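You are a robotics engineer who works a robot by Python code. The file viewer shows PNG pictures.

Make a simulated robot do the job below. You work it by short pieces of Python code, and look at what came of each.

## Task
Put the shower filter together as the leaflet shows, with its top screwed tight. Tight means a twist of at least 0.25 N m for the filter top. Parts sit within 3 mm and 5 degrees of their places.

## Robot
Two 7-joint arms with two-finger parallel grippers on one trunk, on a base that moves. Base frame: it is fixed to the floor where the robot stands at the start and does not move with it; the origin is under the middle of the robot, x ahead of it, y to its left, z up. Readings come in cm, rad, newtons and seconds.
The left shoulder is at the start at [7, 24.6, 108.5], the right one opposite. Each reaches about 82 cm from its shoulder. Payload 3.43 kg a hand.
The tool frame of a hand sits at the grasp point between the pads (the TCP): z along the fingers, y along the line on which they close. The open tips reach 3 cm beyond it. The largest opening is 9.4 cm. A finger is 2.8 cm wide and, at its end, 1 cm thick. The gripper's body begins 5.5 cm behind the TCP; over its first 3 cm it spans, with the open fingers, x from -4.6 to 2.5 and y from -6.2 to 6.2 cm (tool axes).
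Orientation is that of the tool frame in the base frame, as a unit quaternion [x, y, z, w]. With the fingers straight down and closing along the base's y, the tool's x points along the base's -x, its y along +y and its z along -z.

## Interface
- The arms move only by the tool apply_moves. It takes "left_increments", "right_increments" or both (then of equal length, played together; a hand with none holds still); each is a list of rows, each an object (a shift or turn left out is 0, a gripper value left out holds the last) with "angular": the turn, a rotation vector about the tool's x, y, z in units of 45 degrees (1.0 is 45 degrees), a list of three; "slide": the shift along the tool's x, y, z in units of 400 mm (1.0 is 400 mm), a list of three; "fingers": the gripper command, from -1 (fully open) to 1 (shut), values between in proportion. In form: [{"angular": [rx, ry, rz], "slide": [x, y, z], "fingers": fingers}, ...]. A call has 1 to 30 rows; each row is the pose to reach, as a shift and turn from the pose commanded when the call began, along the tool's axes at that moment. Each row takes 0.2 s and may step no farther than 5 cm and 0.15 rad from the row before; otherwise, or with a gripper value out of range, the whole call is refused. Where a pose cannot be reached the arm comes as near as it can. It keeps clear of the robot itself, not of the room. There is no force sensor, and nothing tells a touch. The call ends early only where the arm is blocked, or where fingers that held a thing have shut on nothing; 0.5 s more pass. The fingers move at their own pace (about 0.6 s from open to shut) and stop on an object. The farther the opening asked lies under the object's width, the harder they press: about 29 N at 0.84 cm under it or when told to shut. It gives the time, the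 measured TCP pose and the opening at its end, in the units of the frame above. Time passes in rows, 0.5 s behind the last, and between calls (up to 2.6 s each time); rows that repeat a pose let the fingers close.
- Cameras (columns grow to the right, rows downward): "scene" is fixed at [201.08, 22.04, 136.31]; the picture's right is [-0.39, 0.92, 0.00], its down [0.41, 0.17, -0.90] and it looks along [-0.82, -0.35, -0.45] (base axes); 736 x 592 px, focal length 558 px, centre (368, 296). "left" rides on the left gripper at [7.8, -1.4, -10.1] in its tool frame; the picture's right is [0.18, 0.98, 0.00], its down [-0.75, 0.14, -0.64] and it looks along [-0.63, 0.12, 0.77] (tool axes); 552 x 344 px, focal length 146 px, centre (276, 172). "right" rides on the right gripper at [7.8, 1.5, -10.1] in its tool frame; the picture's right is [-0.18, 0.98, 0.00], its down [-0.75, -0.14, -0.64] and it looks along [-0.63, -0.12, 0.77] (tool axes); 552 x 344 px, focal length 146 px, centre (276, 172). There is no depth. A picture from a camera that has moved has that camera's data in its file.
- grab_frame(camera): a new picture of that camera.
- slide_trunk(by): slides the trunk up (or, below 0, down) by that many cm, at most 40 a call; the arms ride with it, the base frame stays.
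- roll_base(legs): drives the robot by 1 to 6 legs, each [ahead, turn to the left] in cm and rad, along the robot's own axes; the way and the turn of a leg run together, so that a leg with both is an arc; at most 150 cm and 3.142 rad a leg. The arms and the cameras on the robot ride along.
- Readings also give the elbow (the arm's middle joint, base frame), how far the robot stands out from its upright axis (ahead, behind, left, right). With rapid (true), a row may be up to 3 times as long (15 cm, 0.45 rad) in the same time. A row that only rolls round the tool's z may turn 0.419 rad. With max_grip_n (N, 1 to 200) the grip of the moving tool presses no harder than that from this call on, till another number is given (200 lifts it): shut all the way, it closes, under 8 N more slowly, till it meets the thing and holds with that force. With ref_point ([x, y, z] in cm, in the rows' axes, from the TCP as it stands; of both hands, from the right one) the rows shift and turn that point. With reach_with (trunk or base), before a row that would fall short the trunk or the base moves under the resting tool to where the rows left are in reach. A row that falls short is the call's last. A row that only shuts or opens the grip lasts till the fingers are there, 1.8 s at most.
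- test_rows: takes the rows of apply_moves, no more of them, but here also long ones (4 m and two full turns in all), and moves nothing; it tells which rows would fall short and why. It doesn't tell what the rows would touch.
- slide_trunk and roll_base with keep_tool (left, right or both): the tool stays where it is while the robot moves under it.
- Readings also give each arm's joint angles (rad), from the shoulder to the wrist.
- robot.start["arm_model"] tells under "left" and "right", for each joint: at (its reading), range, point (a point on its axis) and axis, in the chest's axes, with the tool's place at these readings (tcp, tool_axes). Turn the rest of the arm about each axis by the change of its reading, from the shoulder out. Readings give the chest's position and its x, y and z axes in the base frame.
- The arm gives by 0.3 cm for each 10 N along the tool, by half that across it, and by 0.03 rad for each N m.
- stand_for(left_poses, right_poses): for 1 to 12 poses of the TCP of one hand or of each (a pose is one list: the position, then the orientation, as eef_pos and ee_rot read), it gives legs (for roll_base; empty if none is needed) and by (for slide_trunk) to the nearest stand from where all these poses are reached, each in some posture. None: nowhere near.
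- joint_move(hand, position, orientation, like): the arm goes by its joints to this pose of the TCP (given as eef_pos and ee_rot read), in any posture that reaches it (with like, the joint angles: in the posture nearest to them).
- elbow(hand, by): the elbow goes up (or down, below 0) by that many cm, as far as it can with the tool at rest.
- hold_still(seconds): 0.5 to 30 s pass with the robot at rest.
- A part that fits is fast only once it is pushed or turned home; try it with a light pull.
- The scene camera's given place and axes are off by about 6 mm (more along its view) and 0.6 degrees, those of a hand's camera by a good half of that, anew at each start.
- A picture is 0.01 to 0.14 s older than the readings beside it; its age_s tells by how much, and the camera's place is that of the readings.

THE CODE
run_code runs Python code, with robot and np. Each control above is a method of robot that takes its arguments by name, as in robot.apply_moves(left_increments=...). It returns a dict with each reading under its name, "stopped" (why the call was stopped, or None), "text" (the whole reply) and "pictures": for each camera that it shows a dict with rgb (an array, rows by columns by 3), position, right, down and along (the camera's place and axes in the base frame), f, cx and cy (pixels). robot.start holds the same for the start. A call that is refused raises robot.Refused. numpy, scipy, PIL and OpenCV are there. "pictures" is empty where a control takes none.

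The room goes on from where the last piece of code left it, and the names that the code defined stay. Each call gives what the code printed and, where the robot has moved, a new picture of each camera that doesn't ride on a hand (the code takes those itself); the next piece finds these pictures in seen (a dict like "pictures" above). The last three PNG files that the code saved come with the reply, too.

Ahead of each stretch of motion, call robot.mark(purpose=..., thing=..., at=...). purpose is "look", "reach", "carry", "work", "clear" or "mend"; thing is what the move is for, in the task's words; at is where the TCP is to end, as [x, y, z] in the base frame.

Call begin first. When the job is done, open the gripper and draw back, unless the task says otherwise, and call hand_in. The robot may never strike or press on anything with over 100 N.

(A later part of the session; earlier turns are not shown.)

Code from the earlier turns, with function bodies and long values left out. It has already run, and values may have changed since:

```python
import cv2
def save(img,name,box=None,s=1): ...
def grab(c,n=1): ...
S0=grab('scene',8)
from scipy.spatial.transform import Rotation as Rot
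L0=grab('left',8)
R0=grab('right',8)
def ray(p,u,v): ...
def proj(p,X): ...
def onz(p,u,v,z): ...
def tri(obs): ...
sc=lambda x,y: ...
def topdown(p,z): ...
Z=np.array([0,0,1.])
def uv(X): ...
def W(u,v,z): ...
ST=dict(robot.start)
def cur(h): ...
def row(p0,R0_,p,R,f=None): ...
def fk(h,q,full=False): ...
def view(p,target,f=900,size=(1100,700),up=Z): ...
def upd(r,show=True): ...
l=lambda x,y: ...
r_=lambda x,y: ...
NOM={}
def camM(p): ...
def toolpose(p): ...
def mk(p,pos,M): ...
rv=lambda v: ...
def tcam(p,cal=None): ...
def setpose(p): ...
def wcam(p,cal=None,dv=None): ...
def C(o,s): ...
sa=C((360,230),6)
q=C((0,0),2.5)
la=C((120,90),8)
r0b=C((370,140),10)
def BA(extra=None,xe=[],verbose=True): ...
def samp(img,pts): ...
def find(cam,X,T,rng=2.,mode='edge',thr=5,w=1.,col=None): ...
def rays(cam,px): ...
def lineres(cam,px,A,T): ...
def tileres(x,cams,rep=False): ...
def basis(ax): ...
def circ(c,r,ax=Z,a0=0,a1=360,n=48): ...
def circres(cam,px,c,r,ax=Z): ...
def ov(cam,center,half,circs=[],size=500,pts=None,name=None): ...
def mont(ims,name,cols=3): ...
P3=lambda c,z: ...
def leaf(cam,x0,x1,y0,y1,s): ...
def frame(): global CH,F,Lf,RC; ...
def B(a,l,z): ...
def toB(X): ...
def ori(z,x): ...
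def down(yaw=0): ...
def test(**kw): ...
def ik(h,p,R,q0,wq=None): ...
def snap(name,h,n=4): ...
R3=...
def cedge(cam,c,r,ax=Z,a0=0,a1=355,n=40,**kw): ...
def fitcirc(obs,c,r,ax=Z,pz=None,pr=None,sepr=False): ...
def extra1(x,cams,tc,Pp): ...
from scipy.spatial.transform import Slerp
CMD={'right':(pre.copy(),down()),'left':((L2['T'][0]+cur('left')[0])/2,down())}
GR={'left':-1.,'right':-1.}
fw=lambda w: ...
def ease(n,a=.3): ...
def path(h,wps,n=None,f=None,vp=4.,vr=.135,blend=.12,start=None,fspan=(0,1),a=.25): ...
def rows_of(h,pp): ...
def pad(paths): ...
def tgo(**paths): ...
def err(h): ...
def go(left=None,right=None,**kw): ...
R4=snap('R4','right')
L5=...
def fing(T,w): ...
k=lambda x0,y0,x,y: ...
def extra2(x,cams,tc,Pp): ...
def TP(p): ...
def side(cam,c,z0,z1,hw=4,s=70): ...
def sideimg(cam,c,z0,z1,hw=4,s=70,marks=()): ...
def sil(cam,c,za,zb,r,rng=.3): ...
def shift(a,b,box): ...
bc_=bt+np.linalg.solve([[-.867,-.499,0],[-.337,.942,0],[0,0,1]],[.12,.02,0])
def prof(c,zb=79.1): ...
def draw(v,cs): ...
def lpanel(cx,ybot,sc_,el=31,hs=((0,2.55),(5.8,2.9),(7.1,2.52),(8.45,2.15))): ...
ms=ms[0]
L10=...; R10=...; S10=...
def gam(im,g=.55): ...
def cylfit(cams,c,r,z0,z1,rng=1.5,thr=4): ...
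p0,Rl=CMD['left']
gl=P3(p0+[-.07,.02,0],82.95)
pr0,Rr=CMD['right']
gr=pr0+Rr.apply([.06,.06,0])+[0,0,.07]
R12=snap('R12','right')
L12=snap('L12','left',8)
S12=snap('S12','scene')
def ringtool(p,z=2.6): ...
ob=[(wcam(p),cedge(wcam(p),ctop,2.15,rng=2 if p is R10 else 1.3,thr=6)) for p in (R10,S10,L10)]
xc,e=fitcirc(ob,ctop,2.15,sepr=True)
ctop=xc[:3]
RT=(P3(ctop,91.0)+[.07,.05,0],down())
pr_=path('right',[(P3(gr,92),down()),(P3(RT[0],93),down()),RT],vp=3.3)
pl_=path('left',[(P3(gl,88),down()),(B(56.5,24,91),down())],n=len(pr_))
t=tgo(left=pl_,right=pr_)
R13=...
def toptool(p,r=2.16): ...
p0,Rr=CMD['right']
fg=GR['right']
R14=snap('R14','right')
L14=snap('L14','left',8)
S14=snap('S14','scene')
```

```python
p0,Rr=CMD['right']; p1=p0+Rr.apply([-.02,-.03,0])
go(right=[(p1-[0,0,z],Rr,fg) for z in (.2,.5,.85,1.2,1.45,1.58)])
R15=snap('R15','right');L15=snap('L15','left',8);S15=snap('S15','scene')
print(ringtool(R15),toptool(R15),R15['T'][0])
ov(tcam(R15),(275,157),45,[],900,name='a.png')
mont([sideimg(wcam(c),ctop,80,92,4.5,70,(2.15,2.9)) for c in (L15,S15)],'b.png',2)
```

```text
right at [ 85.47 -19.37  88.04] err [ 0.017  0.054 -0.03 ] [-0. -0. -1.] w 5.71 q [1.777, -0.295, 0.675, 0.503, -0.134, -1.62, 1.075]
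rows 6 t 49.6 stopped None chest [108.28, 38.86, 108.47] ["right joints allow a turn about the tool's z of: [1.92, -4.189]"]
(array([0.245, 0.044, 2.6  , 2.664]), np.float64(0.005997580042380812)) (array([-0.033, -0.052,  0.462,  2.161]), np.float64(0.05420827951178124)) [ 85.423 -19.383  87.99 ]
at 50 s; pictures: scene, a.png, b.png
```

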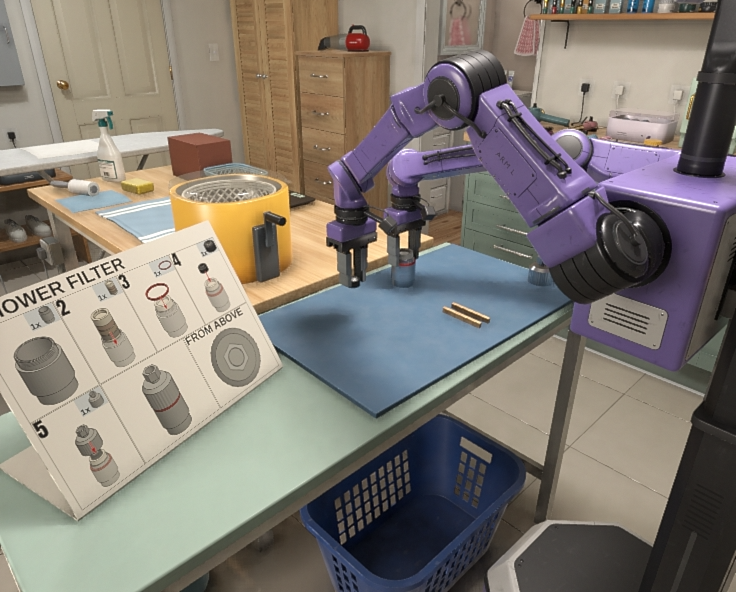

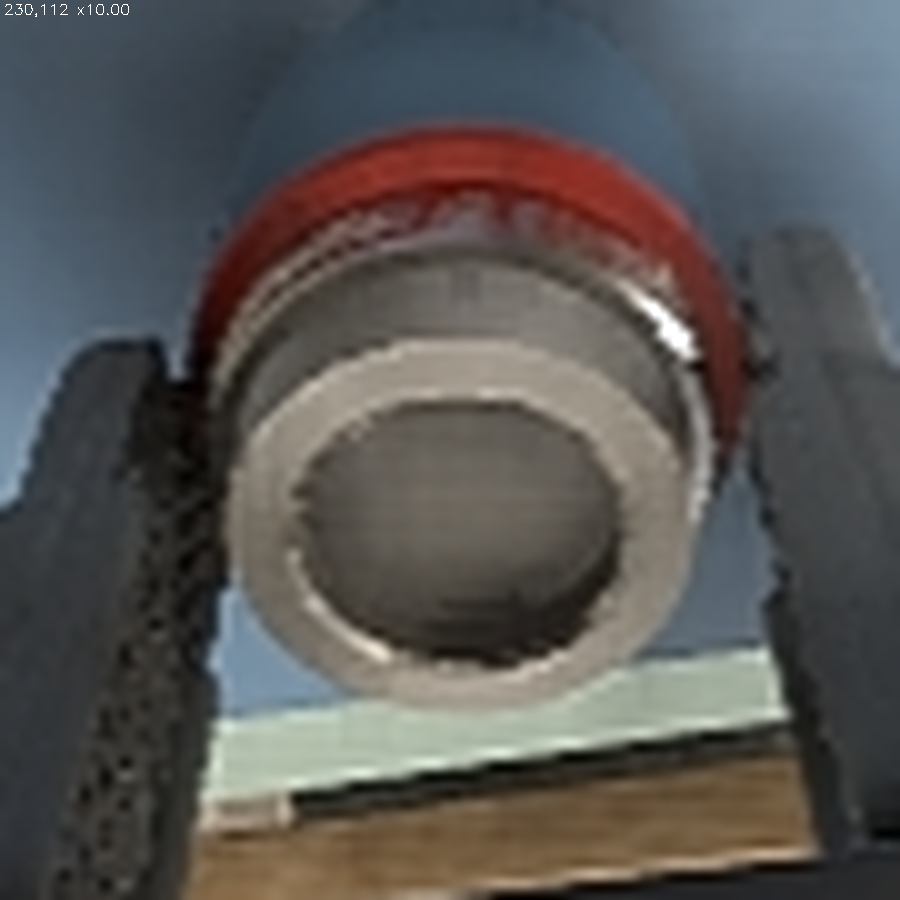

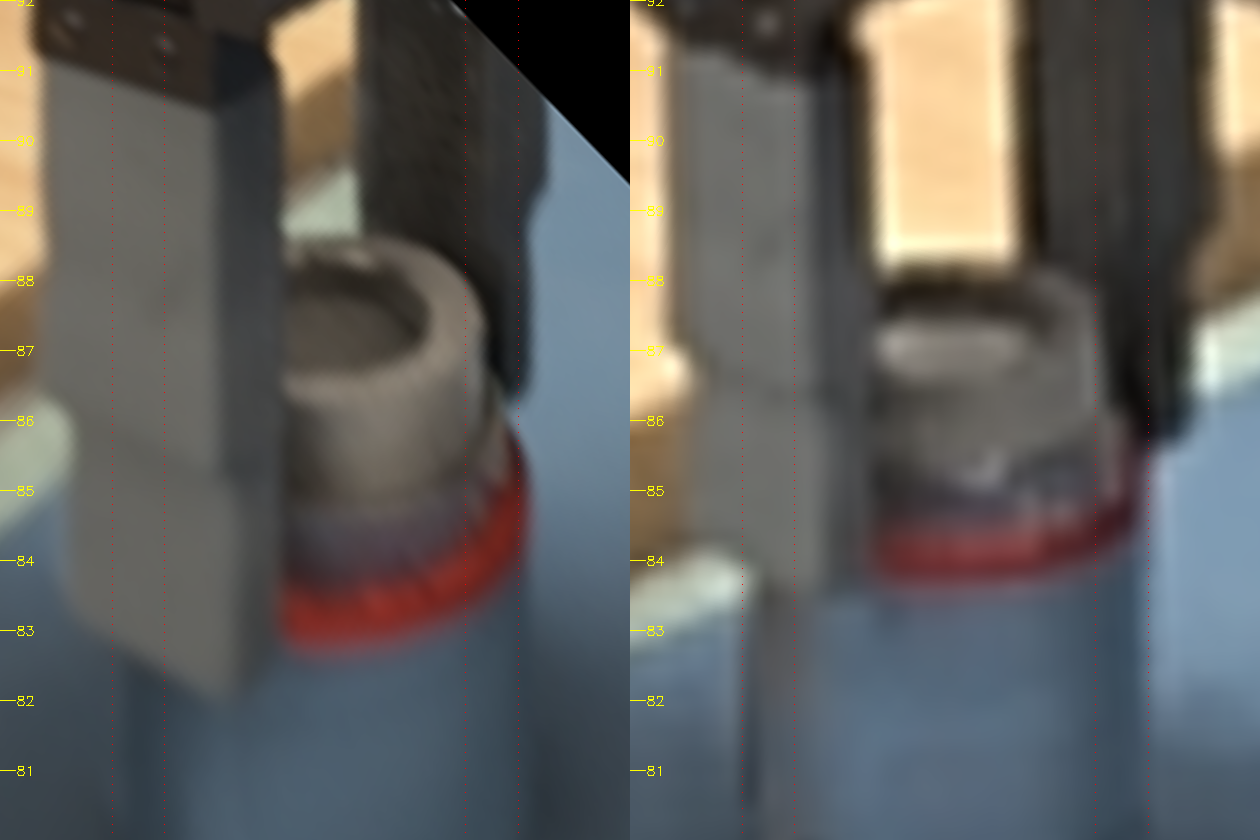

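```python
tt=tri([(wcam(S0),*sa(1102,156)),(wcam(R0),*r0b(573,386)),(wcam(L0),*la(983,458)),(wcam(R3),*q(508,399)),(wcam(R4),*q(428,516))]);print(tt);tt=tt[0]
p0,Rr=CMD['right']
a1=[(p0,Rr,fw(7.4))]+path('right',[(P3(p0,93),Rr)],n=4,start=(p0,Rr,fw(7.4)))
TPRE=(P3(tt,92),down(135))
a2=path('right',[(B(52,-14,95),down(45)),TPRE],start=a1[-1],f=fw(8))
MH=(P3(ctop,91.8)+[.08,.12,0],down())
pl_=[(*CMD['left'],1)]*6+path('left',[(B(61.5,7,93.2),down()),MH],n=len(a2)-6)
t=tgo(right=a1+a2,left=[pl_[0]]*len(a1)+pl_);print(t,len(a2))
if t.startswith('every'):
    robot.mark(purpose='clear',thing='red ring',at=list(P3(p0,93)))
    go(right=a1)
    R16=snap('R16','right');L16=snap('L16','left',6);S16=snap('S16','scene')
    mont([ov(wcam(R16),ctop,32,[],630)]+[sideimg(wcam(c),ctop,81,90,4.5,70) for c in (L16,S16)],'c.png',3)
    robot.mark(purpose='carry',thing='mesh piece',at=list(P3(ctop,90.5)))
    go(left=pl_,right=a2)
    R17=snap('R17','right');L17=snap('L17','left',8);S17=snap('S17','scene')
    print(toptool(L17),L17['T'][0])
    mont([sideimg(wcam(c),ctop,82,92,4,90,(1.45,2.15)) for c in (R17,S17)],'a.png',2)
    mont([gam(ov(tcam(L17),(276,145),35,[],700),.7),ov(wcam(R17),tt-[0,0,2],40,[],700)],'b.png',2)
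```

```text
(array([70.752, 11.083, 85.796]), [array([0.22 , 0.348]), array([ 0.048, -0.022]), array([0.02 , 0.076]), array([-0.137,  0.36 ]), array([0.43 , 0.449])])
every row is in reach 24
right at [ 85.47 -19.59  92.96] err [ 0.017 -0.166 -0.04 ] [-0. -0. -1.] w 7.4 q [1.84, -0.304, 0.703, 0.456, -0.065, -1.747, 1.115]
rows 5 t 51.3 stopped None chest [108.27, 38.87, 108.47] ["right joints allow a turn about the tool's z of: [1.92, -4.189]"]
left at [ 85.43 -19.53  91.78] err [-0.069 -0.182 -0.02 ] [ 1.  6. -1.] w 2.89 q [2.047, -0.271, 0.314, 0.794, 0.262, -1.475, 0.86]
right at [70.81 11.08 92.02] err [ 0.058 -0.003  0.02 ] [-0.  2. -5.] w 8.0 q [2.26, 1.082, 0.909, 2.206, -0.853, -1.637, -0.866]
rows 24 t 56.4 stopped None chest [108.25, 38.88, 108.49] ["left joints allow a turn about the tool's z of: [4.189, -1.396]", "right joints allow a turn about the tool's z of: [5.411, -2.269]"]
(array([-0.047,  0.034,  4.282,  2.227]), np.float64(0.010716256378366802)) [ 85.408 -19.457  91.81 ]
at 56 s; pictures: scene, c.png, a.png, b.png
```

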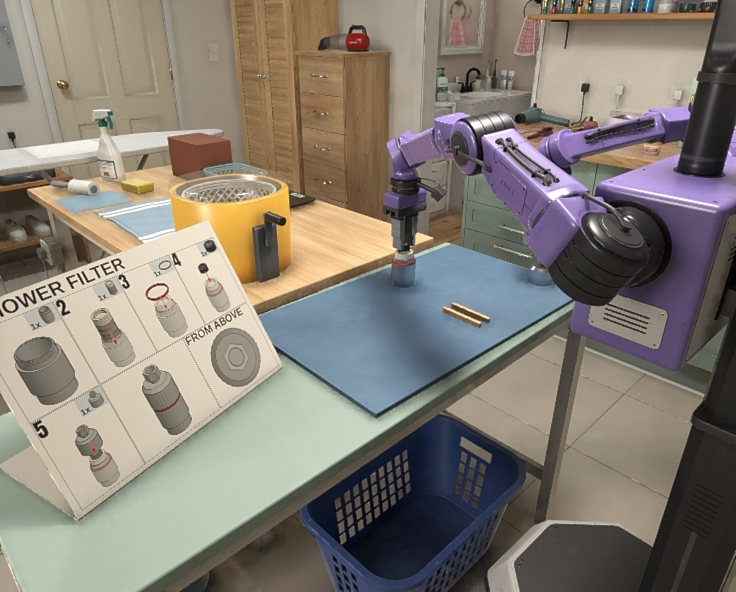

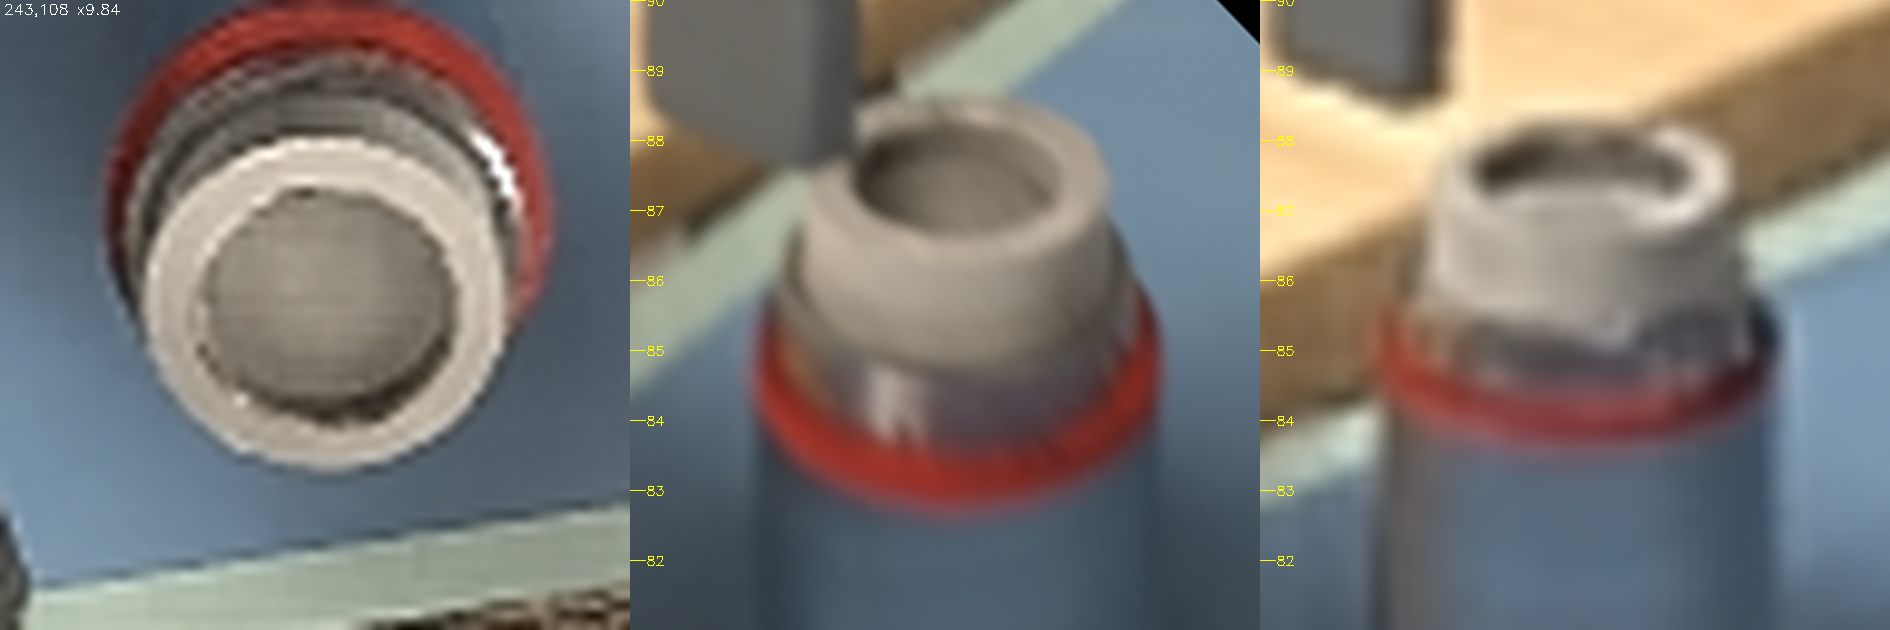

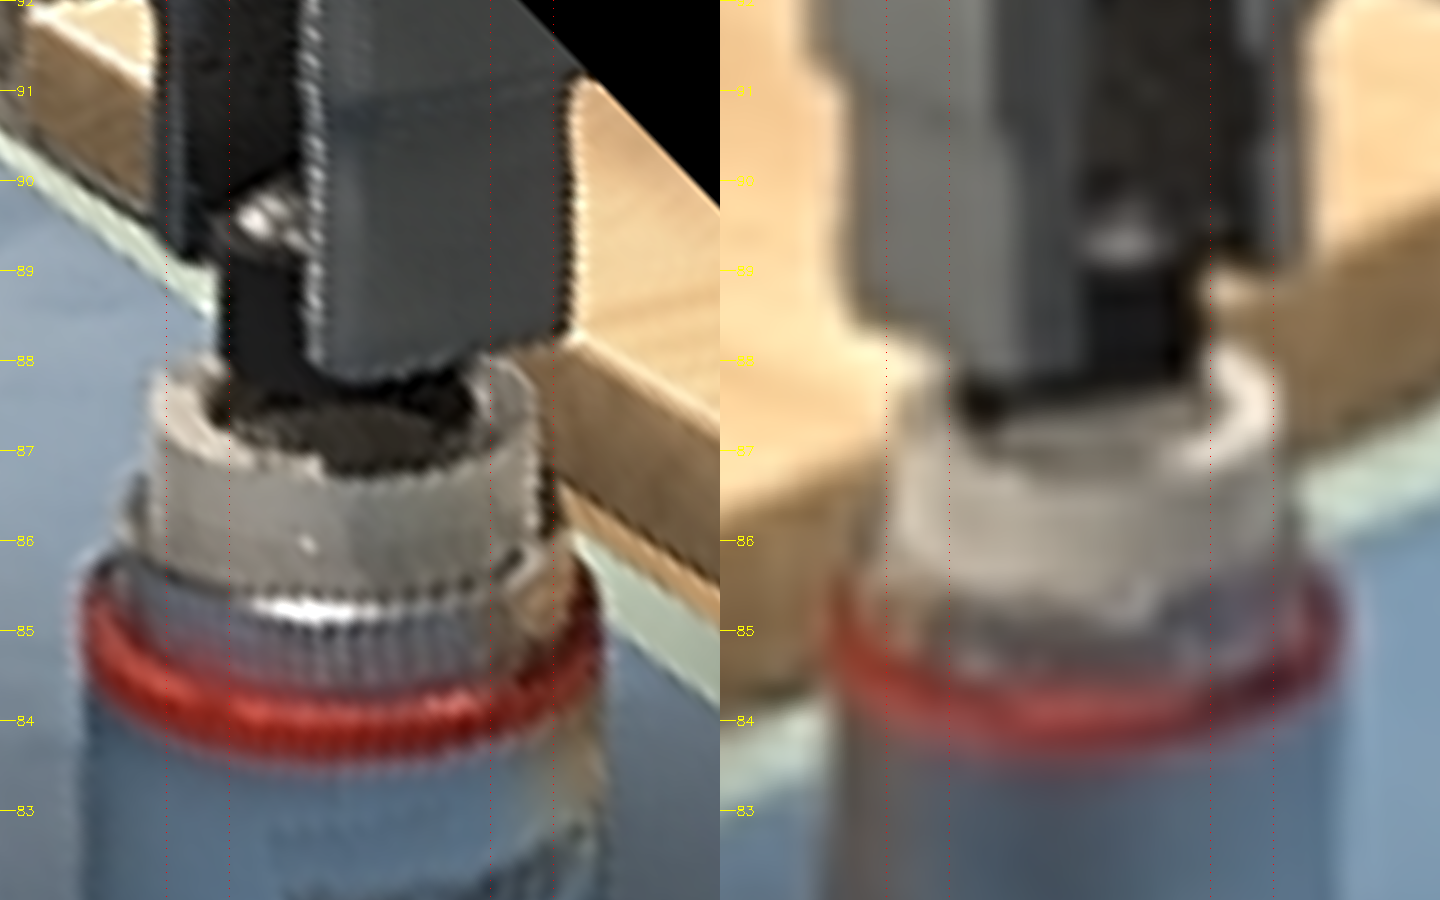

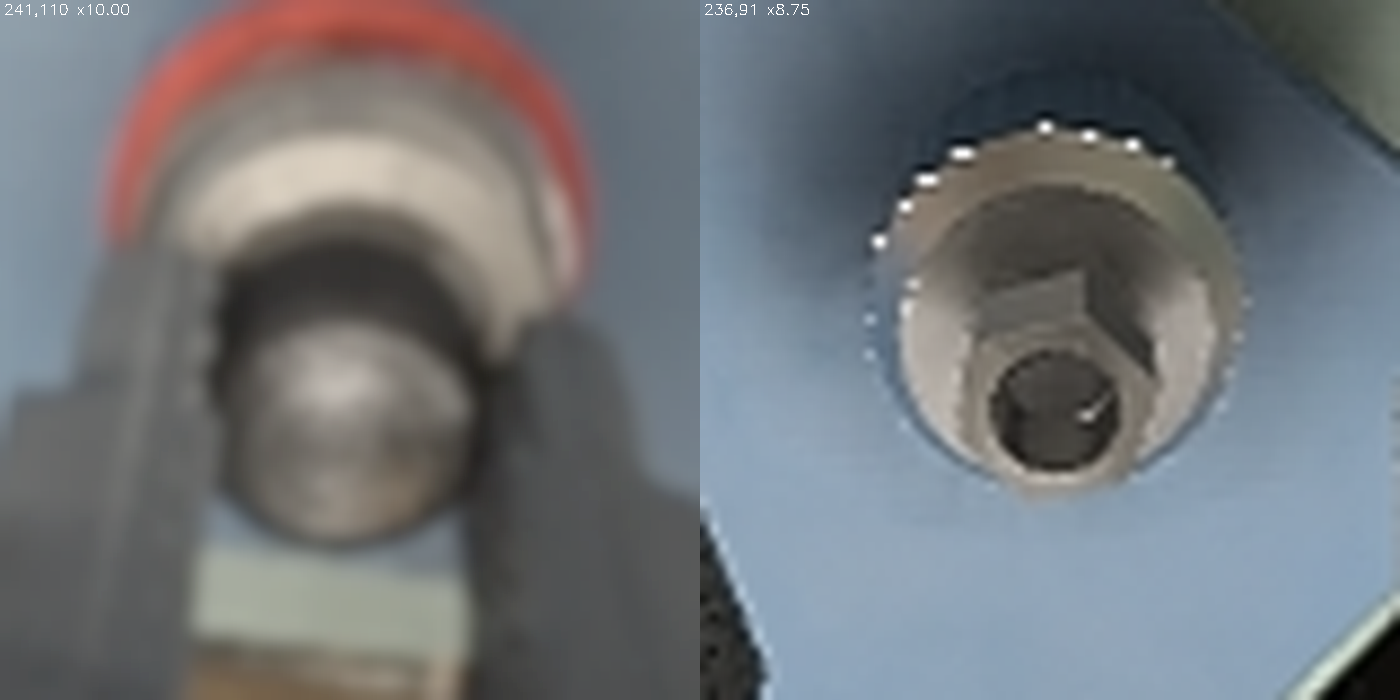

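```python
p0,Rl=CMD['left']; p1=p0-.04*F-.015*Lf
go(left=[(p1-[0,0,z],Rl,1) for z in (.25,.55,.85,1.12,1.3)])
R18=snap('R18','right');L18=snap('L18','left',8);S18=snap('S18','scene')
print(L18['T'][0],shift(L17,L18,(264,140,288,160)))
mont([sideimg(wcam(c),ctop,82,92,4,90,(1.45,2.15)) for c in (R18,S18)],'a.png',2)
mont([gam(ov(tcam(p),(276,145),35,[],700),.7) for p in (L17,L18)],'b.png',2)
```

```text
left at [ 85.47 -19.35  90.61] err [-0.031 -0.045  0.11 ] [-2.  3. -1.] w 2.89 q [2.035, -0.272, 0.307, 0.81, 0.248, -1.44, 0.848]
rows 5 t 57.8 stopped None chest [108.35, 39.01, 108.63] ["left joints allow a turn about the tool's z of: [4.189, -1.396]"]
[ 85.448 -19.331  90.624] (0.99, array([-0.035,  0.212]))
at 58 s; pictures: scene, a.png, b.png
```

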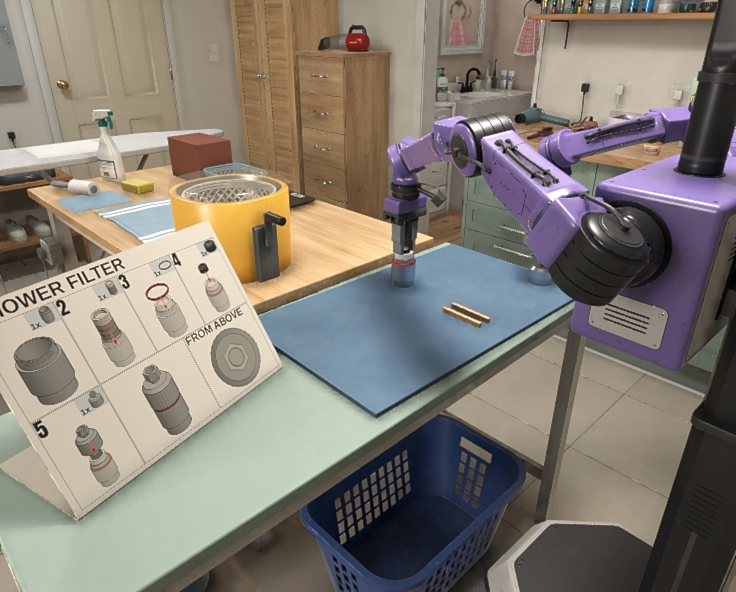

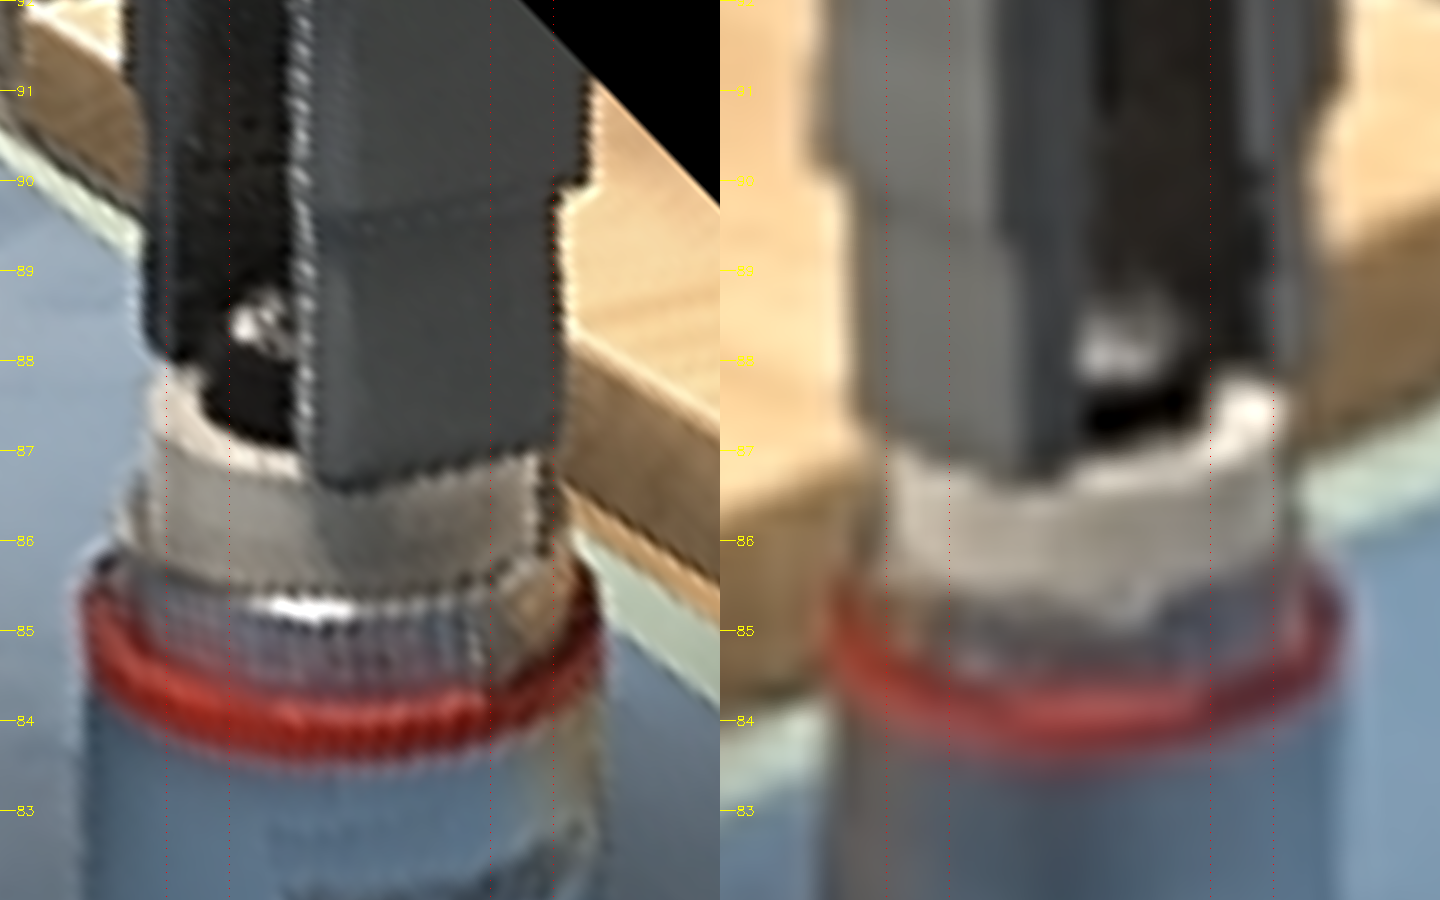

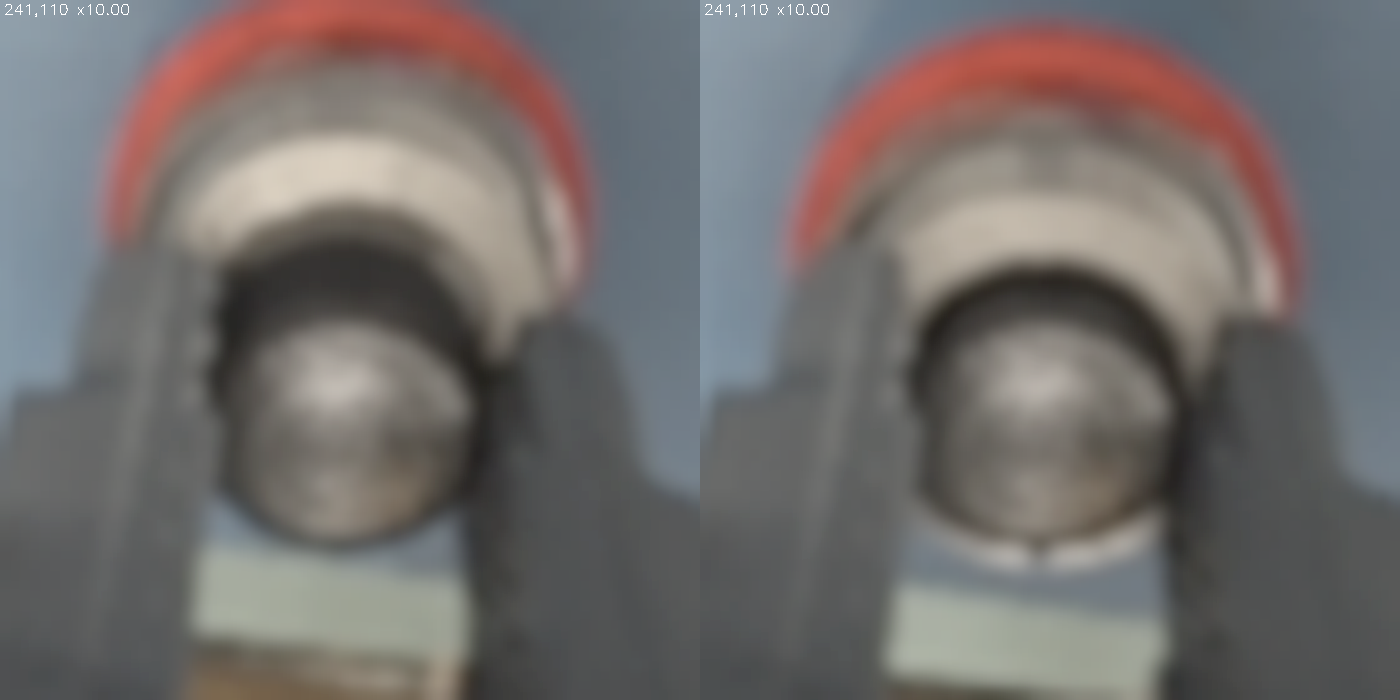

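```python
def plan(cam,c,z,hw=3.5,s=100):
    g_=(np.arange(int(2*hw*s))+.5)/s-hw; aa,ll=np.meshgrid(-g_,-g_,indexing='ij'); m=(proj(cam,P3(c,z)+aa[...,None]*F+ll[...,None]*Lf)-.5).astype(np.float32)
    im=cv2.remap(cam['rgb'],m[...,0],m[...,1],cv2.INTER_CUBIC); im[int(hw*s),::6]=(255,0,0); im[::6,int(hw*s)]=(255,0,0); return im
ob=[(wcam(p),cedge(wcam(p),tt,.9,rng=1.8,thr=6)) for p in (R17,R3,R4,R0)]
xh,e=fitcirc(ob,tt,.9,sepr=True); print(xh,e)
for p in (R17,R18):
    t,M=TP(p); x0=M.T@(xh[:3]-t); tc=tcam(p); print(fitcirc([(tc,cedge(tc,x0,.9,rng=1.8,thr=6))],x0,.9,pz=(x0[2],.01)),t)
mont([plan(wcam(p),xh,xh[2],2.5,110) for p in (R17,R4,R3)],'a.png',3)
mont([sideimg(wcam(c),xh,77,88,4,65,(1.3,2.95)) for c in (R4,L5,S0)],'b.png',3)
def holdpose(az,tilt,back=0,c=None):
    a=-Lf*np.cos(np.radians(az))+F*np.sin(np.radians(az)); zt=a*np.cos(np.radians(tilt))-Z*np.sin(np.radians(tilt))
    return P3(ctop if c is None else c,83.0)-zt*(1.6+back),ori(zt,Z)
p0,Rl=CMD['left']
for az in (0,20,40,60):
    print(az,test(left=[(P3(p0,94),Rl),(holdpose(az,16,7)[0]+[0,0,4],holdpose(az,16)[1]),holdpose(az,16,5),holdpose(az,16)]))
    for q2 in (.1,.5): 
        q0=np.array(ST['left_joint angles']);q0[1]=q2; print('   ',ik('left',*holdpose(az,16),q0,[.01,.3,.01,.01,.01,.01,.01]))
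```

```text
[70.783 11.082 85.828  0.892  0.03   0.005  0.01  -0.069] 0.12248239725358247
(array([-0.033, -0.013,  6.135,  0.922]), np.float64(0.043579902866836835)) [70.745 11.078 91.963]
(array([-0.016, -0.029,  6.164,  0.917]), np.float64(0.04778056876920795)) [70.765 11.107 91.992]
0 every row is in reach
    (array([ 1.663,  0.104,  0.302,  0.854,  1.494, -1.465,  1.324]), np.float64(8.08589177093725e-06), array([36.01 , 26.742, -0.132]))
    (array([ 1.257,  0.419,  1.502,  0.854,  0.112, -1.24 ,  1.682]), np.float64(0.0004675346596876055), array([33.227, 33.709, -8.698]))
20 every row is in reach
    (array([ 1.876,  0.103,  0.222,  1.319,  1.87 , -1.127,  0.88 ]), np.float64(1.2540227317173e-05), array([35.384, 26.943,  5.93 ]))
    (array([ 1.633,  0.5  ,  0.844,  1.319,  0.993, -0.683,  0.961]), np.float64(9.075250515324426e-06), array([33.529, 36.556, -0.291]))
40 every row is in reach
    (array([ 1.968,  0.101,  0.28 ,  1.595,  2.407, -0.961,  0.404]), np.float64(2.064533267040197e-05), array([34.725, 26.729,  8.552]))
    (array([ 1.736,  0.498,  0.746,  1.595,  2.084, -0.542, -0.015]), np.float64(3.685049130042662e-05), array([33.381, 36.683,  2.214]))
60 every row is in reach
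    (array([ 1.964,  0.103,  0.423,  1.729, -0.622,  1.021,  2.545]), np.float64(2.229187053732377e-05), array([34.732, 26.386,  8.607]))
    (array([ 1.644,  0.502,  0.897,  1.729, -0.598,  0.827,  2.022]), np.float64(2.1012854019687882e-05), array([33.54 , 36.534,  0.115]))
at 58 s; pictures: scene, a.png, b.png
```

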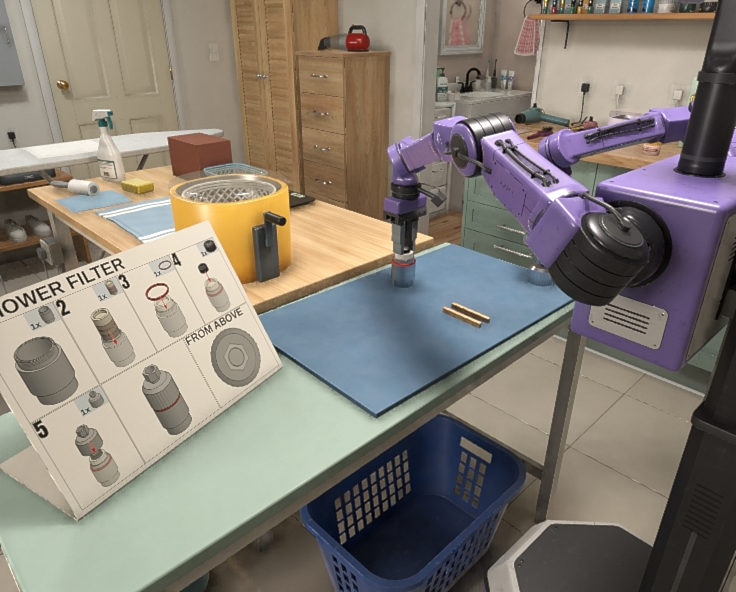

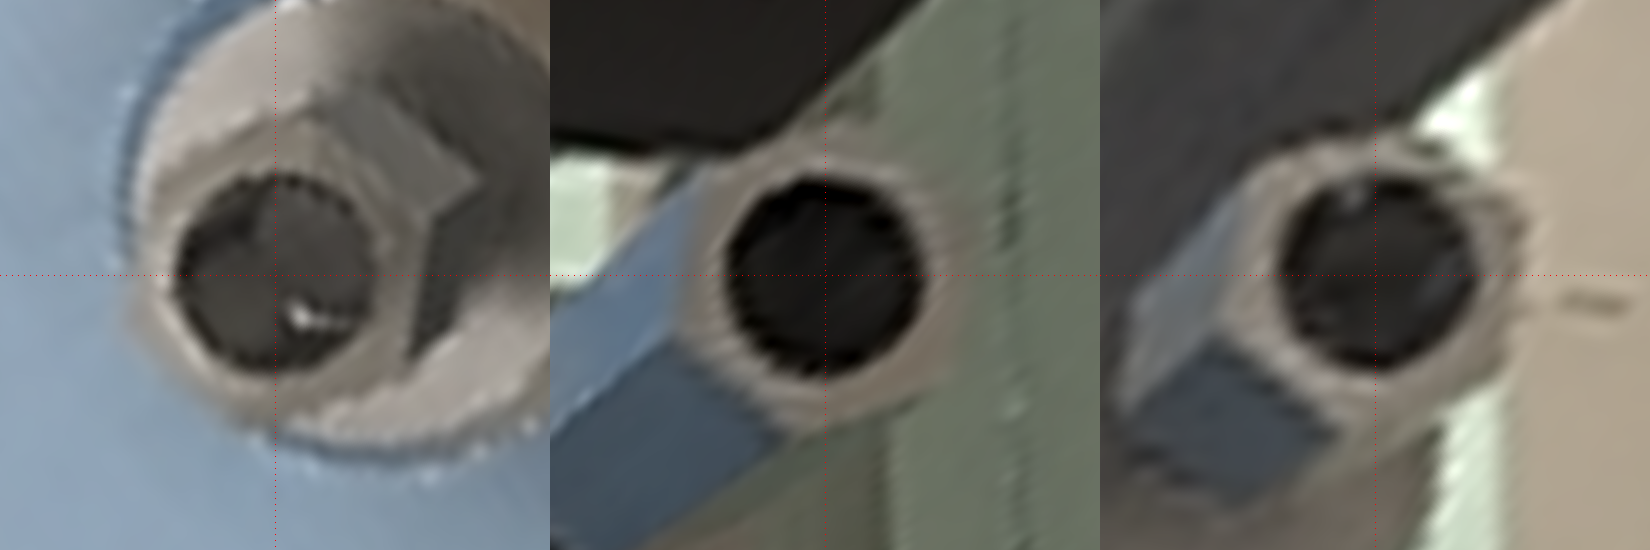

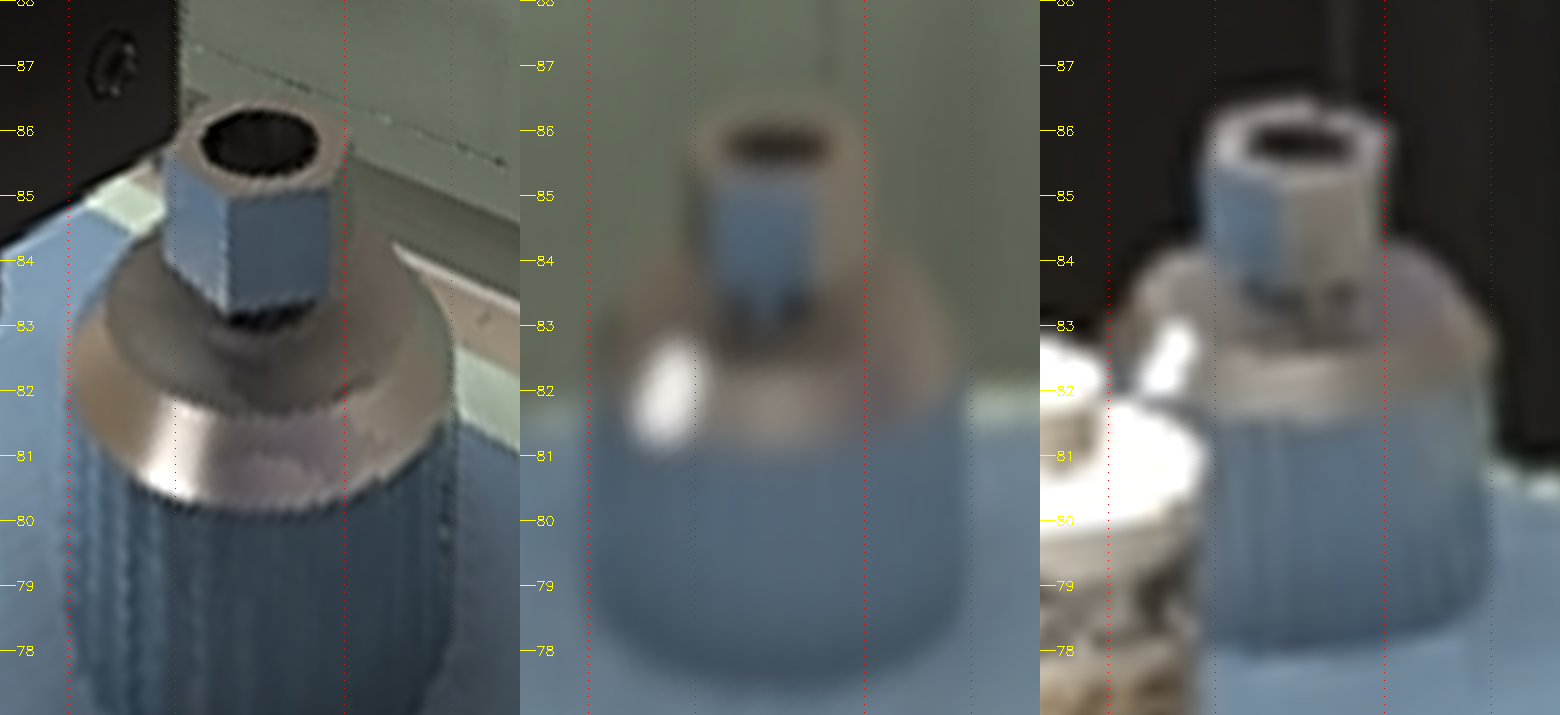

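```python
def box(x,y,z,n=6): return np.array(np.meshgrid(np.linspace(*x,n),np.linspace(*y,n),np.linspace(*z,n))).reshape(3,-1).T
def cloud(h,w):
    s=1 if h=='right' else -1; c=[]
    for sg in (-1,1): c+=[box((-1.4,1.4),(sg*w/2,sg*(w/2+1)),(0,3)),box((-1.5,1.5),(sg*w/2,sg*(w/2+1.5)),(-7.5,0))]
    c+=[box((-2.5,2.5),(-4.8,4.8),(-8.5,-5.5),8),box((-4.6,-2.5),(-1.5,1.5),(-9,-5.5)),box((-3,3),(-5.3,5.3),(-11,-8),8)]
    t,M=NOM[h]; c.append(t+box((-1.5,1.5),(-1.5,1.5),(-3,0.2))@M.T); c.append(box((-5.5,5.5),(-5.5,5.5),(-24,-14)))
    return np.vstack(c)
def clear(h,pp,ztop=88.6):
    out=[]
    for p,R,f in pp:
        X_=R.apply(cloud(h,(1-f)*4.7))+p; d=np.hypot(np.maximum(np.linalg.norm(X_[:,:2]-ctop[:2],axis=1)-2.9,0),np.maximum(X_[:,2]-ztop,0)); out.append((d.min(),X_[:,2].min()))
    return np.array(out).T
p0,Rl=CMD['left']
a1=[(p0+[0,0,.12],Rl,1),(p0+[0,0,.12],Rl,fw(4.6))]; a1+=path('left',[(P3(p0,93.2),Rl)],n=3,start=a1[-1],f=fw(6))
HP=holdpose(15,16); HB=holdpose(15,16,5)
mid=Slerp([0,1],Rot.concatenate([Rl,HP[1]]))(.6)
a2=path('left',[(P3(holdpose(15,16,7)[0],90.5),mid),HB],start=a1[-1],f=fw(8))
print(clear('left',a2))
gt=(P3(CMD['right'][0]+[.0,.0,0],87.25),down(172))
pr_=path('right',[gt],n=len(a2),f=fw(4.2))
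t=tgo(left=a1+a2,right=[(*CMD['right'],GR['right'])]*len(a1)+pr_);print(t,len(a2))
if t.startswith('every') and clear('left',a2)[0].min()>1.2:
    robot.mark(purpose='clear',thing='mesh piece',at=list(P3(p0,93.2)))
    go(left=a1)
    R19=snap('R19','right');L19=snap('L19','left',6);S19=snap('S19','scene')
    mont([ov(wcam(L19),ctop,32,[],630)]+[sideimg(wcam(c),ctop,82,91,4.5,70) for c in (R19,S19)],'c.png',3)
    robot.mark(purpose='reach',thing='filter top and filter body',at=list(gt[0]))
    go(left=a2,right=pr_)
    R20=snap('R20','right');L20=snap('L20','left',8);S20=snap('S20','scene')
    save(L20['rgb'],'a.png',None,2.5)
    ov(tcam(R20),(276,145),40,[],800,name='b.png')
```

```text
[[ 1.558  1.45   1.357  1.386  1.27   1.135  0.995  0.845  0.682  0.605  0.952  1.137  1.103  0.887  0.899  1.219  1.539  1.803  1.995  2.109  2.145]
 [90.134 89.944 89.636 89.22  88.713 88.17  87.677 87.241 86.868 86.56  86.248 85.851 85.371 84.805 84.216 83.691 83.283 82.92  82.35  82.019 81.913]]
every row is in reach 21
at 58 s; pictures: scene
```

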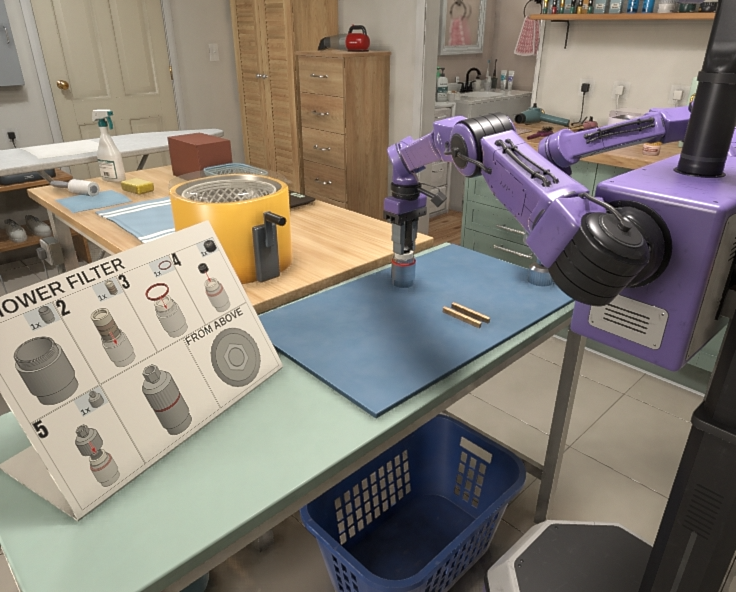

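```python
a2=path('left',[(P3(holdpose(15,16,7.5)[0],93),mid),HB],start=a1[-1],f=fw(8),fspan=(0,.5))
print(clear('left',a2))
pr_=path('right',[gt],n=len(a2),f=fw(4.2))
t=tgo(left=a1+a2,right=[(*CMD['right'],GR['right'])]*len(a1)+pr_);print(t,len(a2))
if t.startswith('every') and clear('left',a2)[0].min()>1.2:
    robot.mark(purpose='clear',thing='mesh piece',at=list(P3(p0,93.2)))
    go(left=a1)
    R19=snap('R19','right');L19=snap('L19','left',6);S19=snap('S19','scene')
    mont([ov(wcam(L19),ctop,32,[],630)]+[sideimg(wcam(c),ctop,82,91,4.5,70) for c in (R19,S19)],'c.png',3)
    robot.mark(purpose='reach',thing='filter top and filter body',at=list(gt[0]))
    go(left=a2,right=pr_)
    R20=snap('R20','right');L20=snap('L20','left',8);S20=snap('S20','scene')
    save(L20['rgb'],'a.png',None,2.5)
    ov(tcam(R20),(276,145),40,[],800,name='b.png')
```

```text
[[ 1.586  1.561  1.601  1.805  1.931  2.081  2.23   2.372  2.501  2.656  2.874  2.905  2.689  2.194  1.609  1.422  1.676  1.882  2.03   2.117  2.145]
 [90.16  90.047 89.863 89.618 89.325 89.024 88.77  88.572 88.436 88.368 88.244 87.896 87.302 86.461 85.501 84.602 83.869 83.254 82.497 82.054 81.913]]
every row is in reach 21
left at [ 85.45 -19.4   93.13] err [-0.051 -0.095 -0.07 ] [-1.  2. -1.] w 6.01 q [2.072, -0.269, 0.321, 0.792, 0.274, -1.506, 0.873]
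rows 5 t 59.4 stopped None chest [108.25, 38.83, 108.48] ["left joints allow a turn about the tool's z of: [4.363, -1.396]"]
left at [ 91.64 -20.47  84.81] err [-0.049 -0.037 -0.009] [ 0. -3. -3.] w 7.86 q [1.787, 0.51, 0.614, 1.335, 1.108, -0.941, 1.054]
right at [70.76 11.09 87.23] err [ 0.008  0.007 -0.02 ] [ 3.  2. -2.] w 4.4 q [2.077, 1.1, 0.96, 2.203, -1.009, -1.574, -1.513]
rows 21 t 64.1 stopped None chest [108.2, 39.0, 108.45] ["left joints allow a turn about the tool's z of: [5.236, -1.92]", "right joints allow a turn about the tool's z of: [6.109, -1.571]"]
at 64 s; pictures: scene, c.png, a.png, b.png
```

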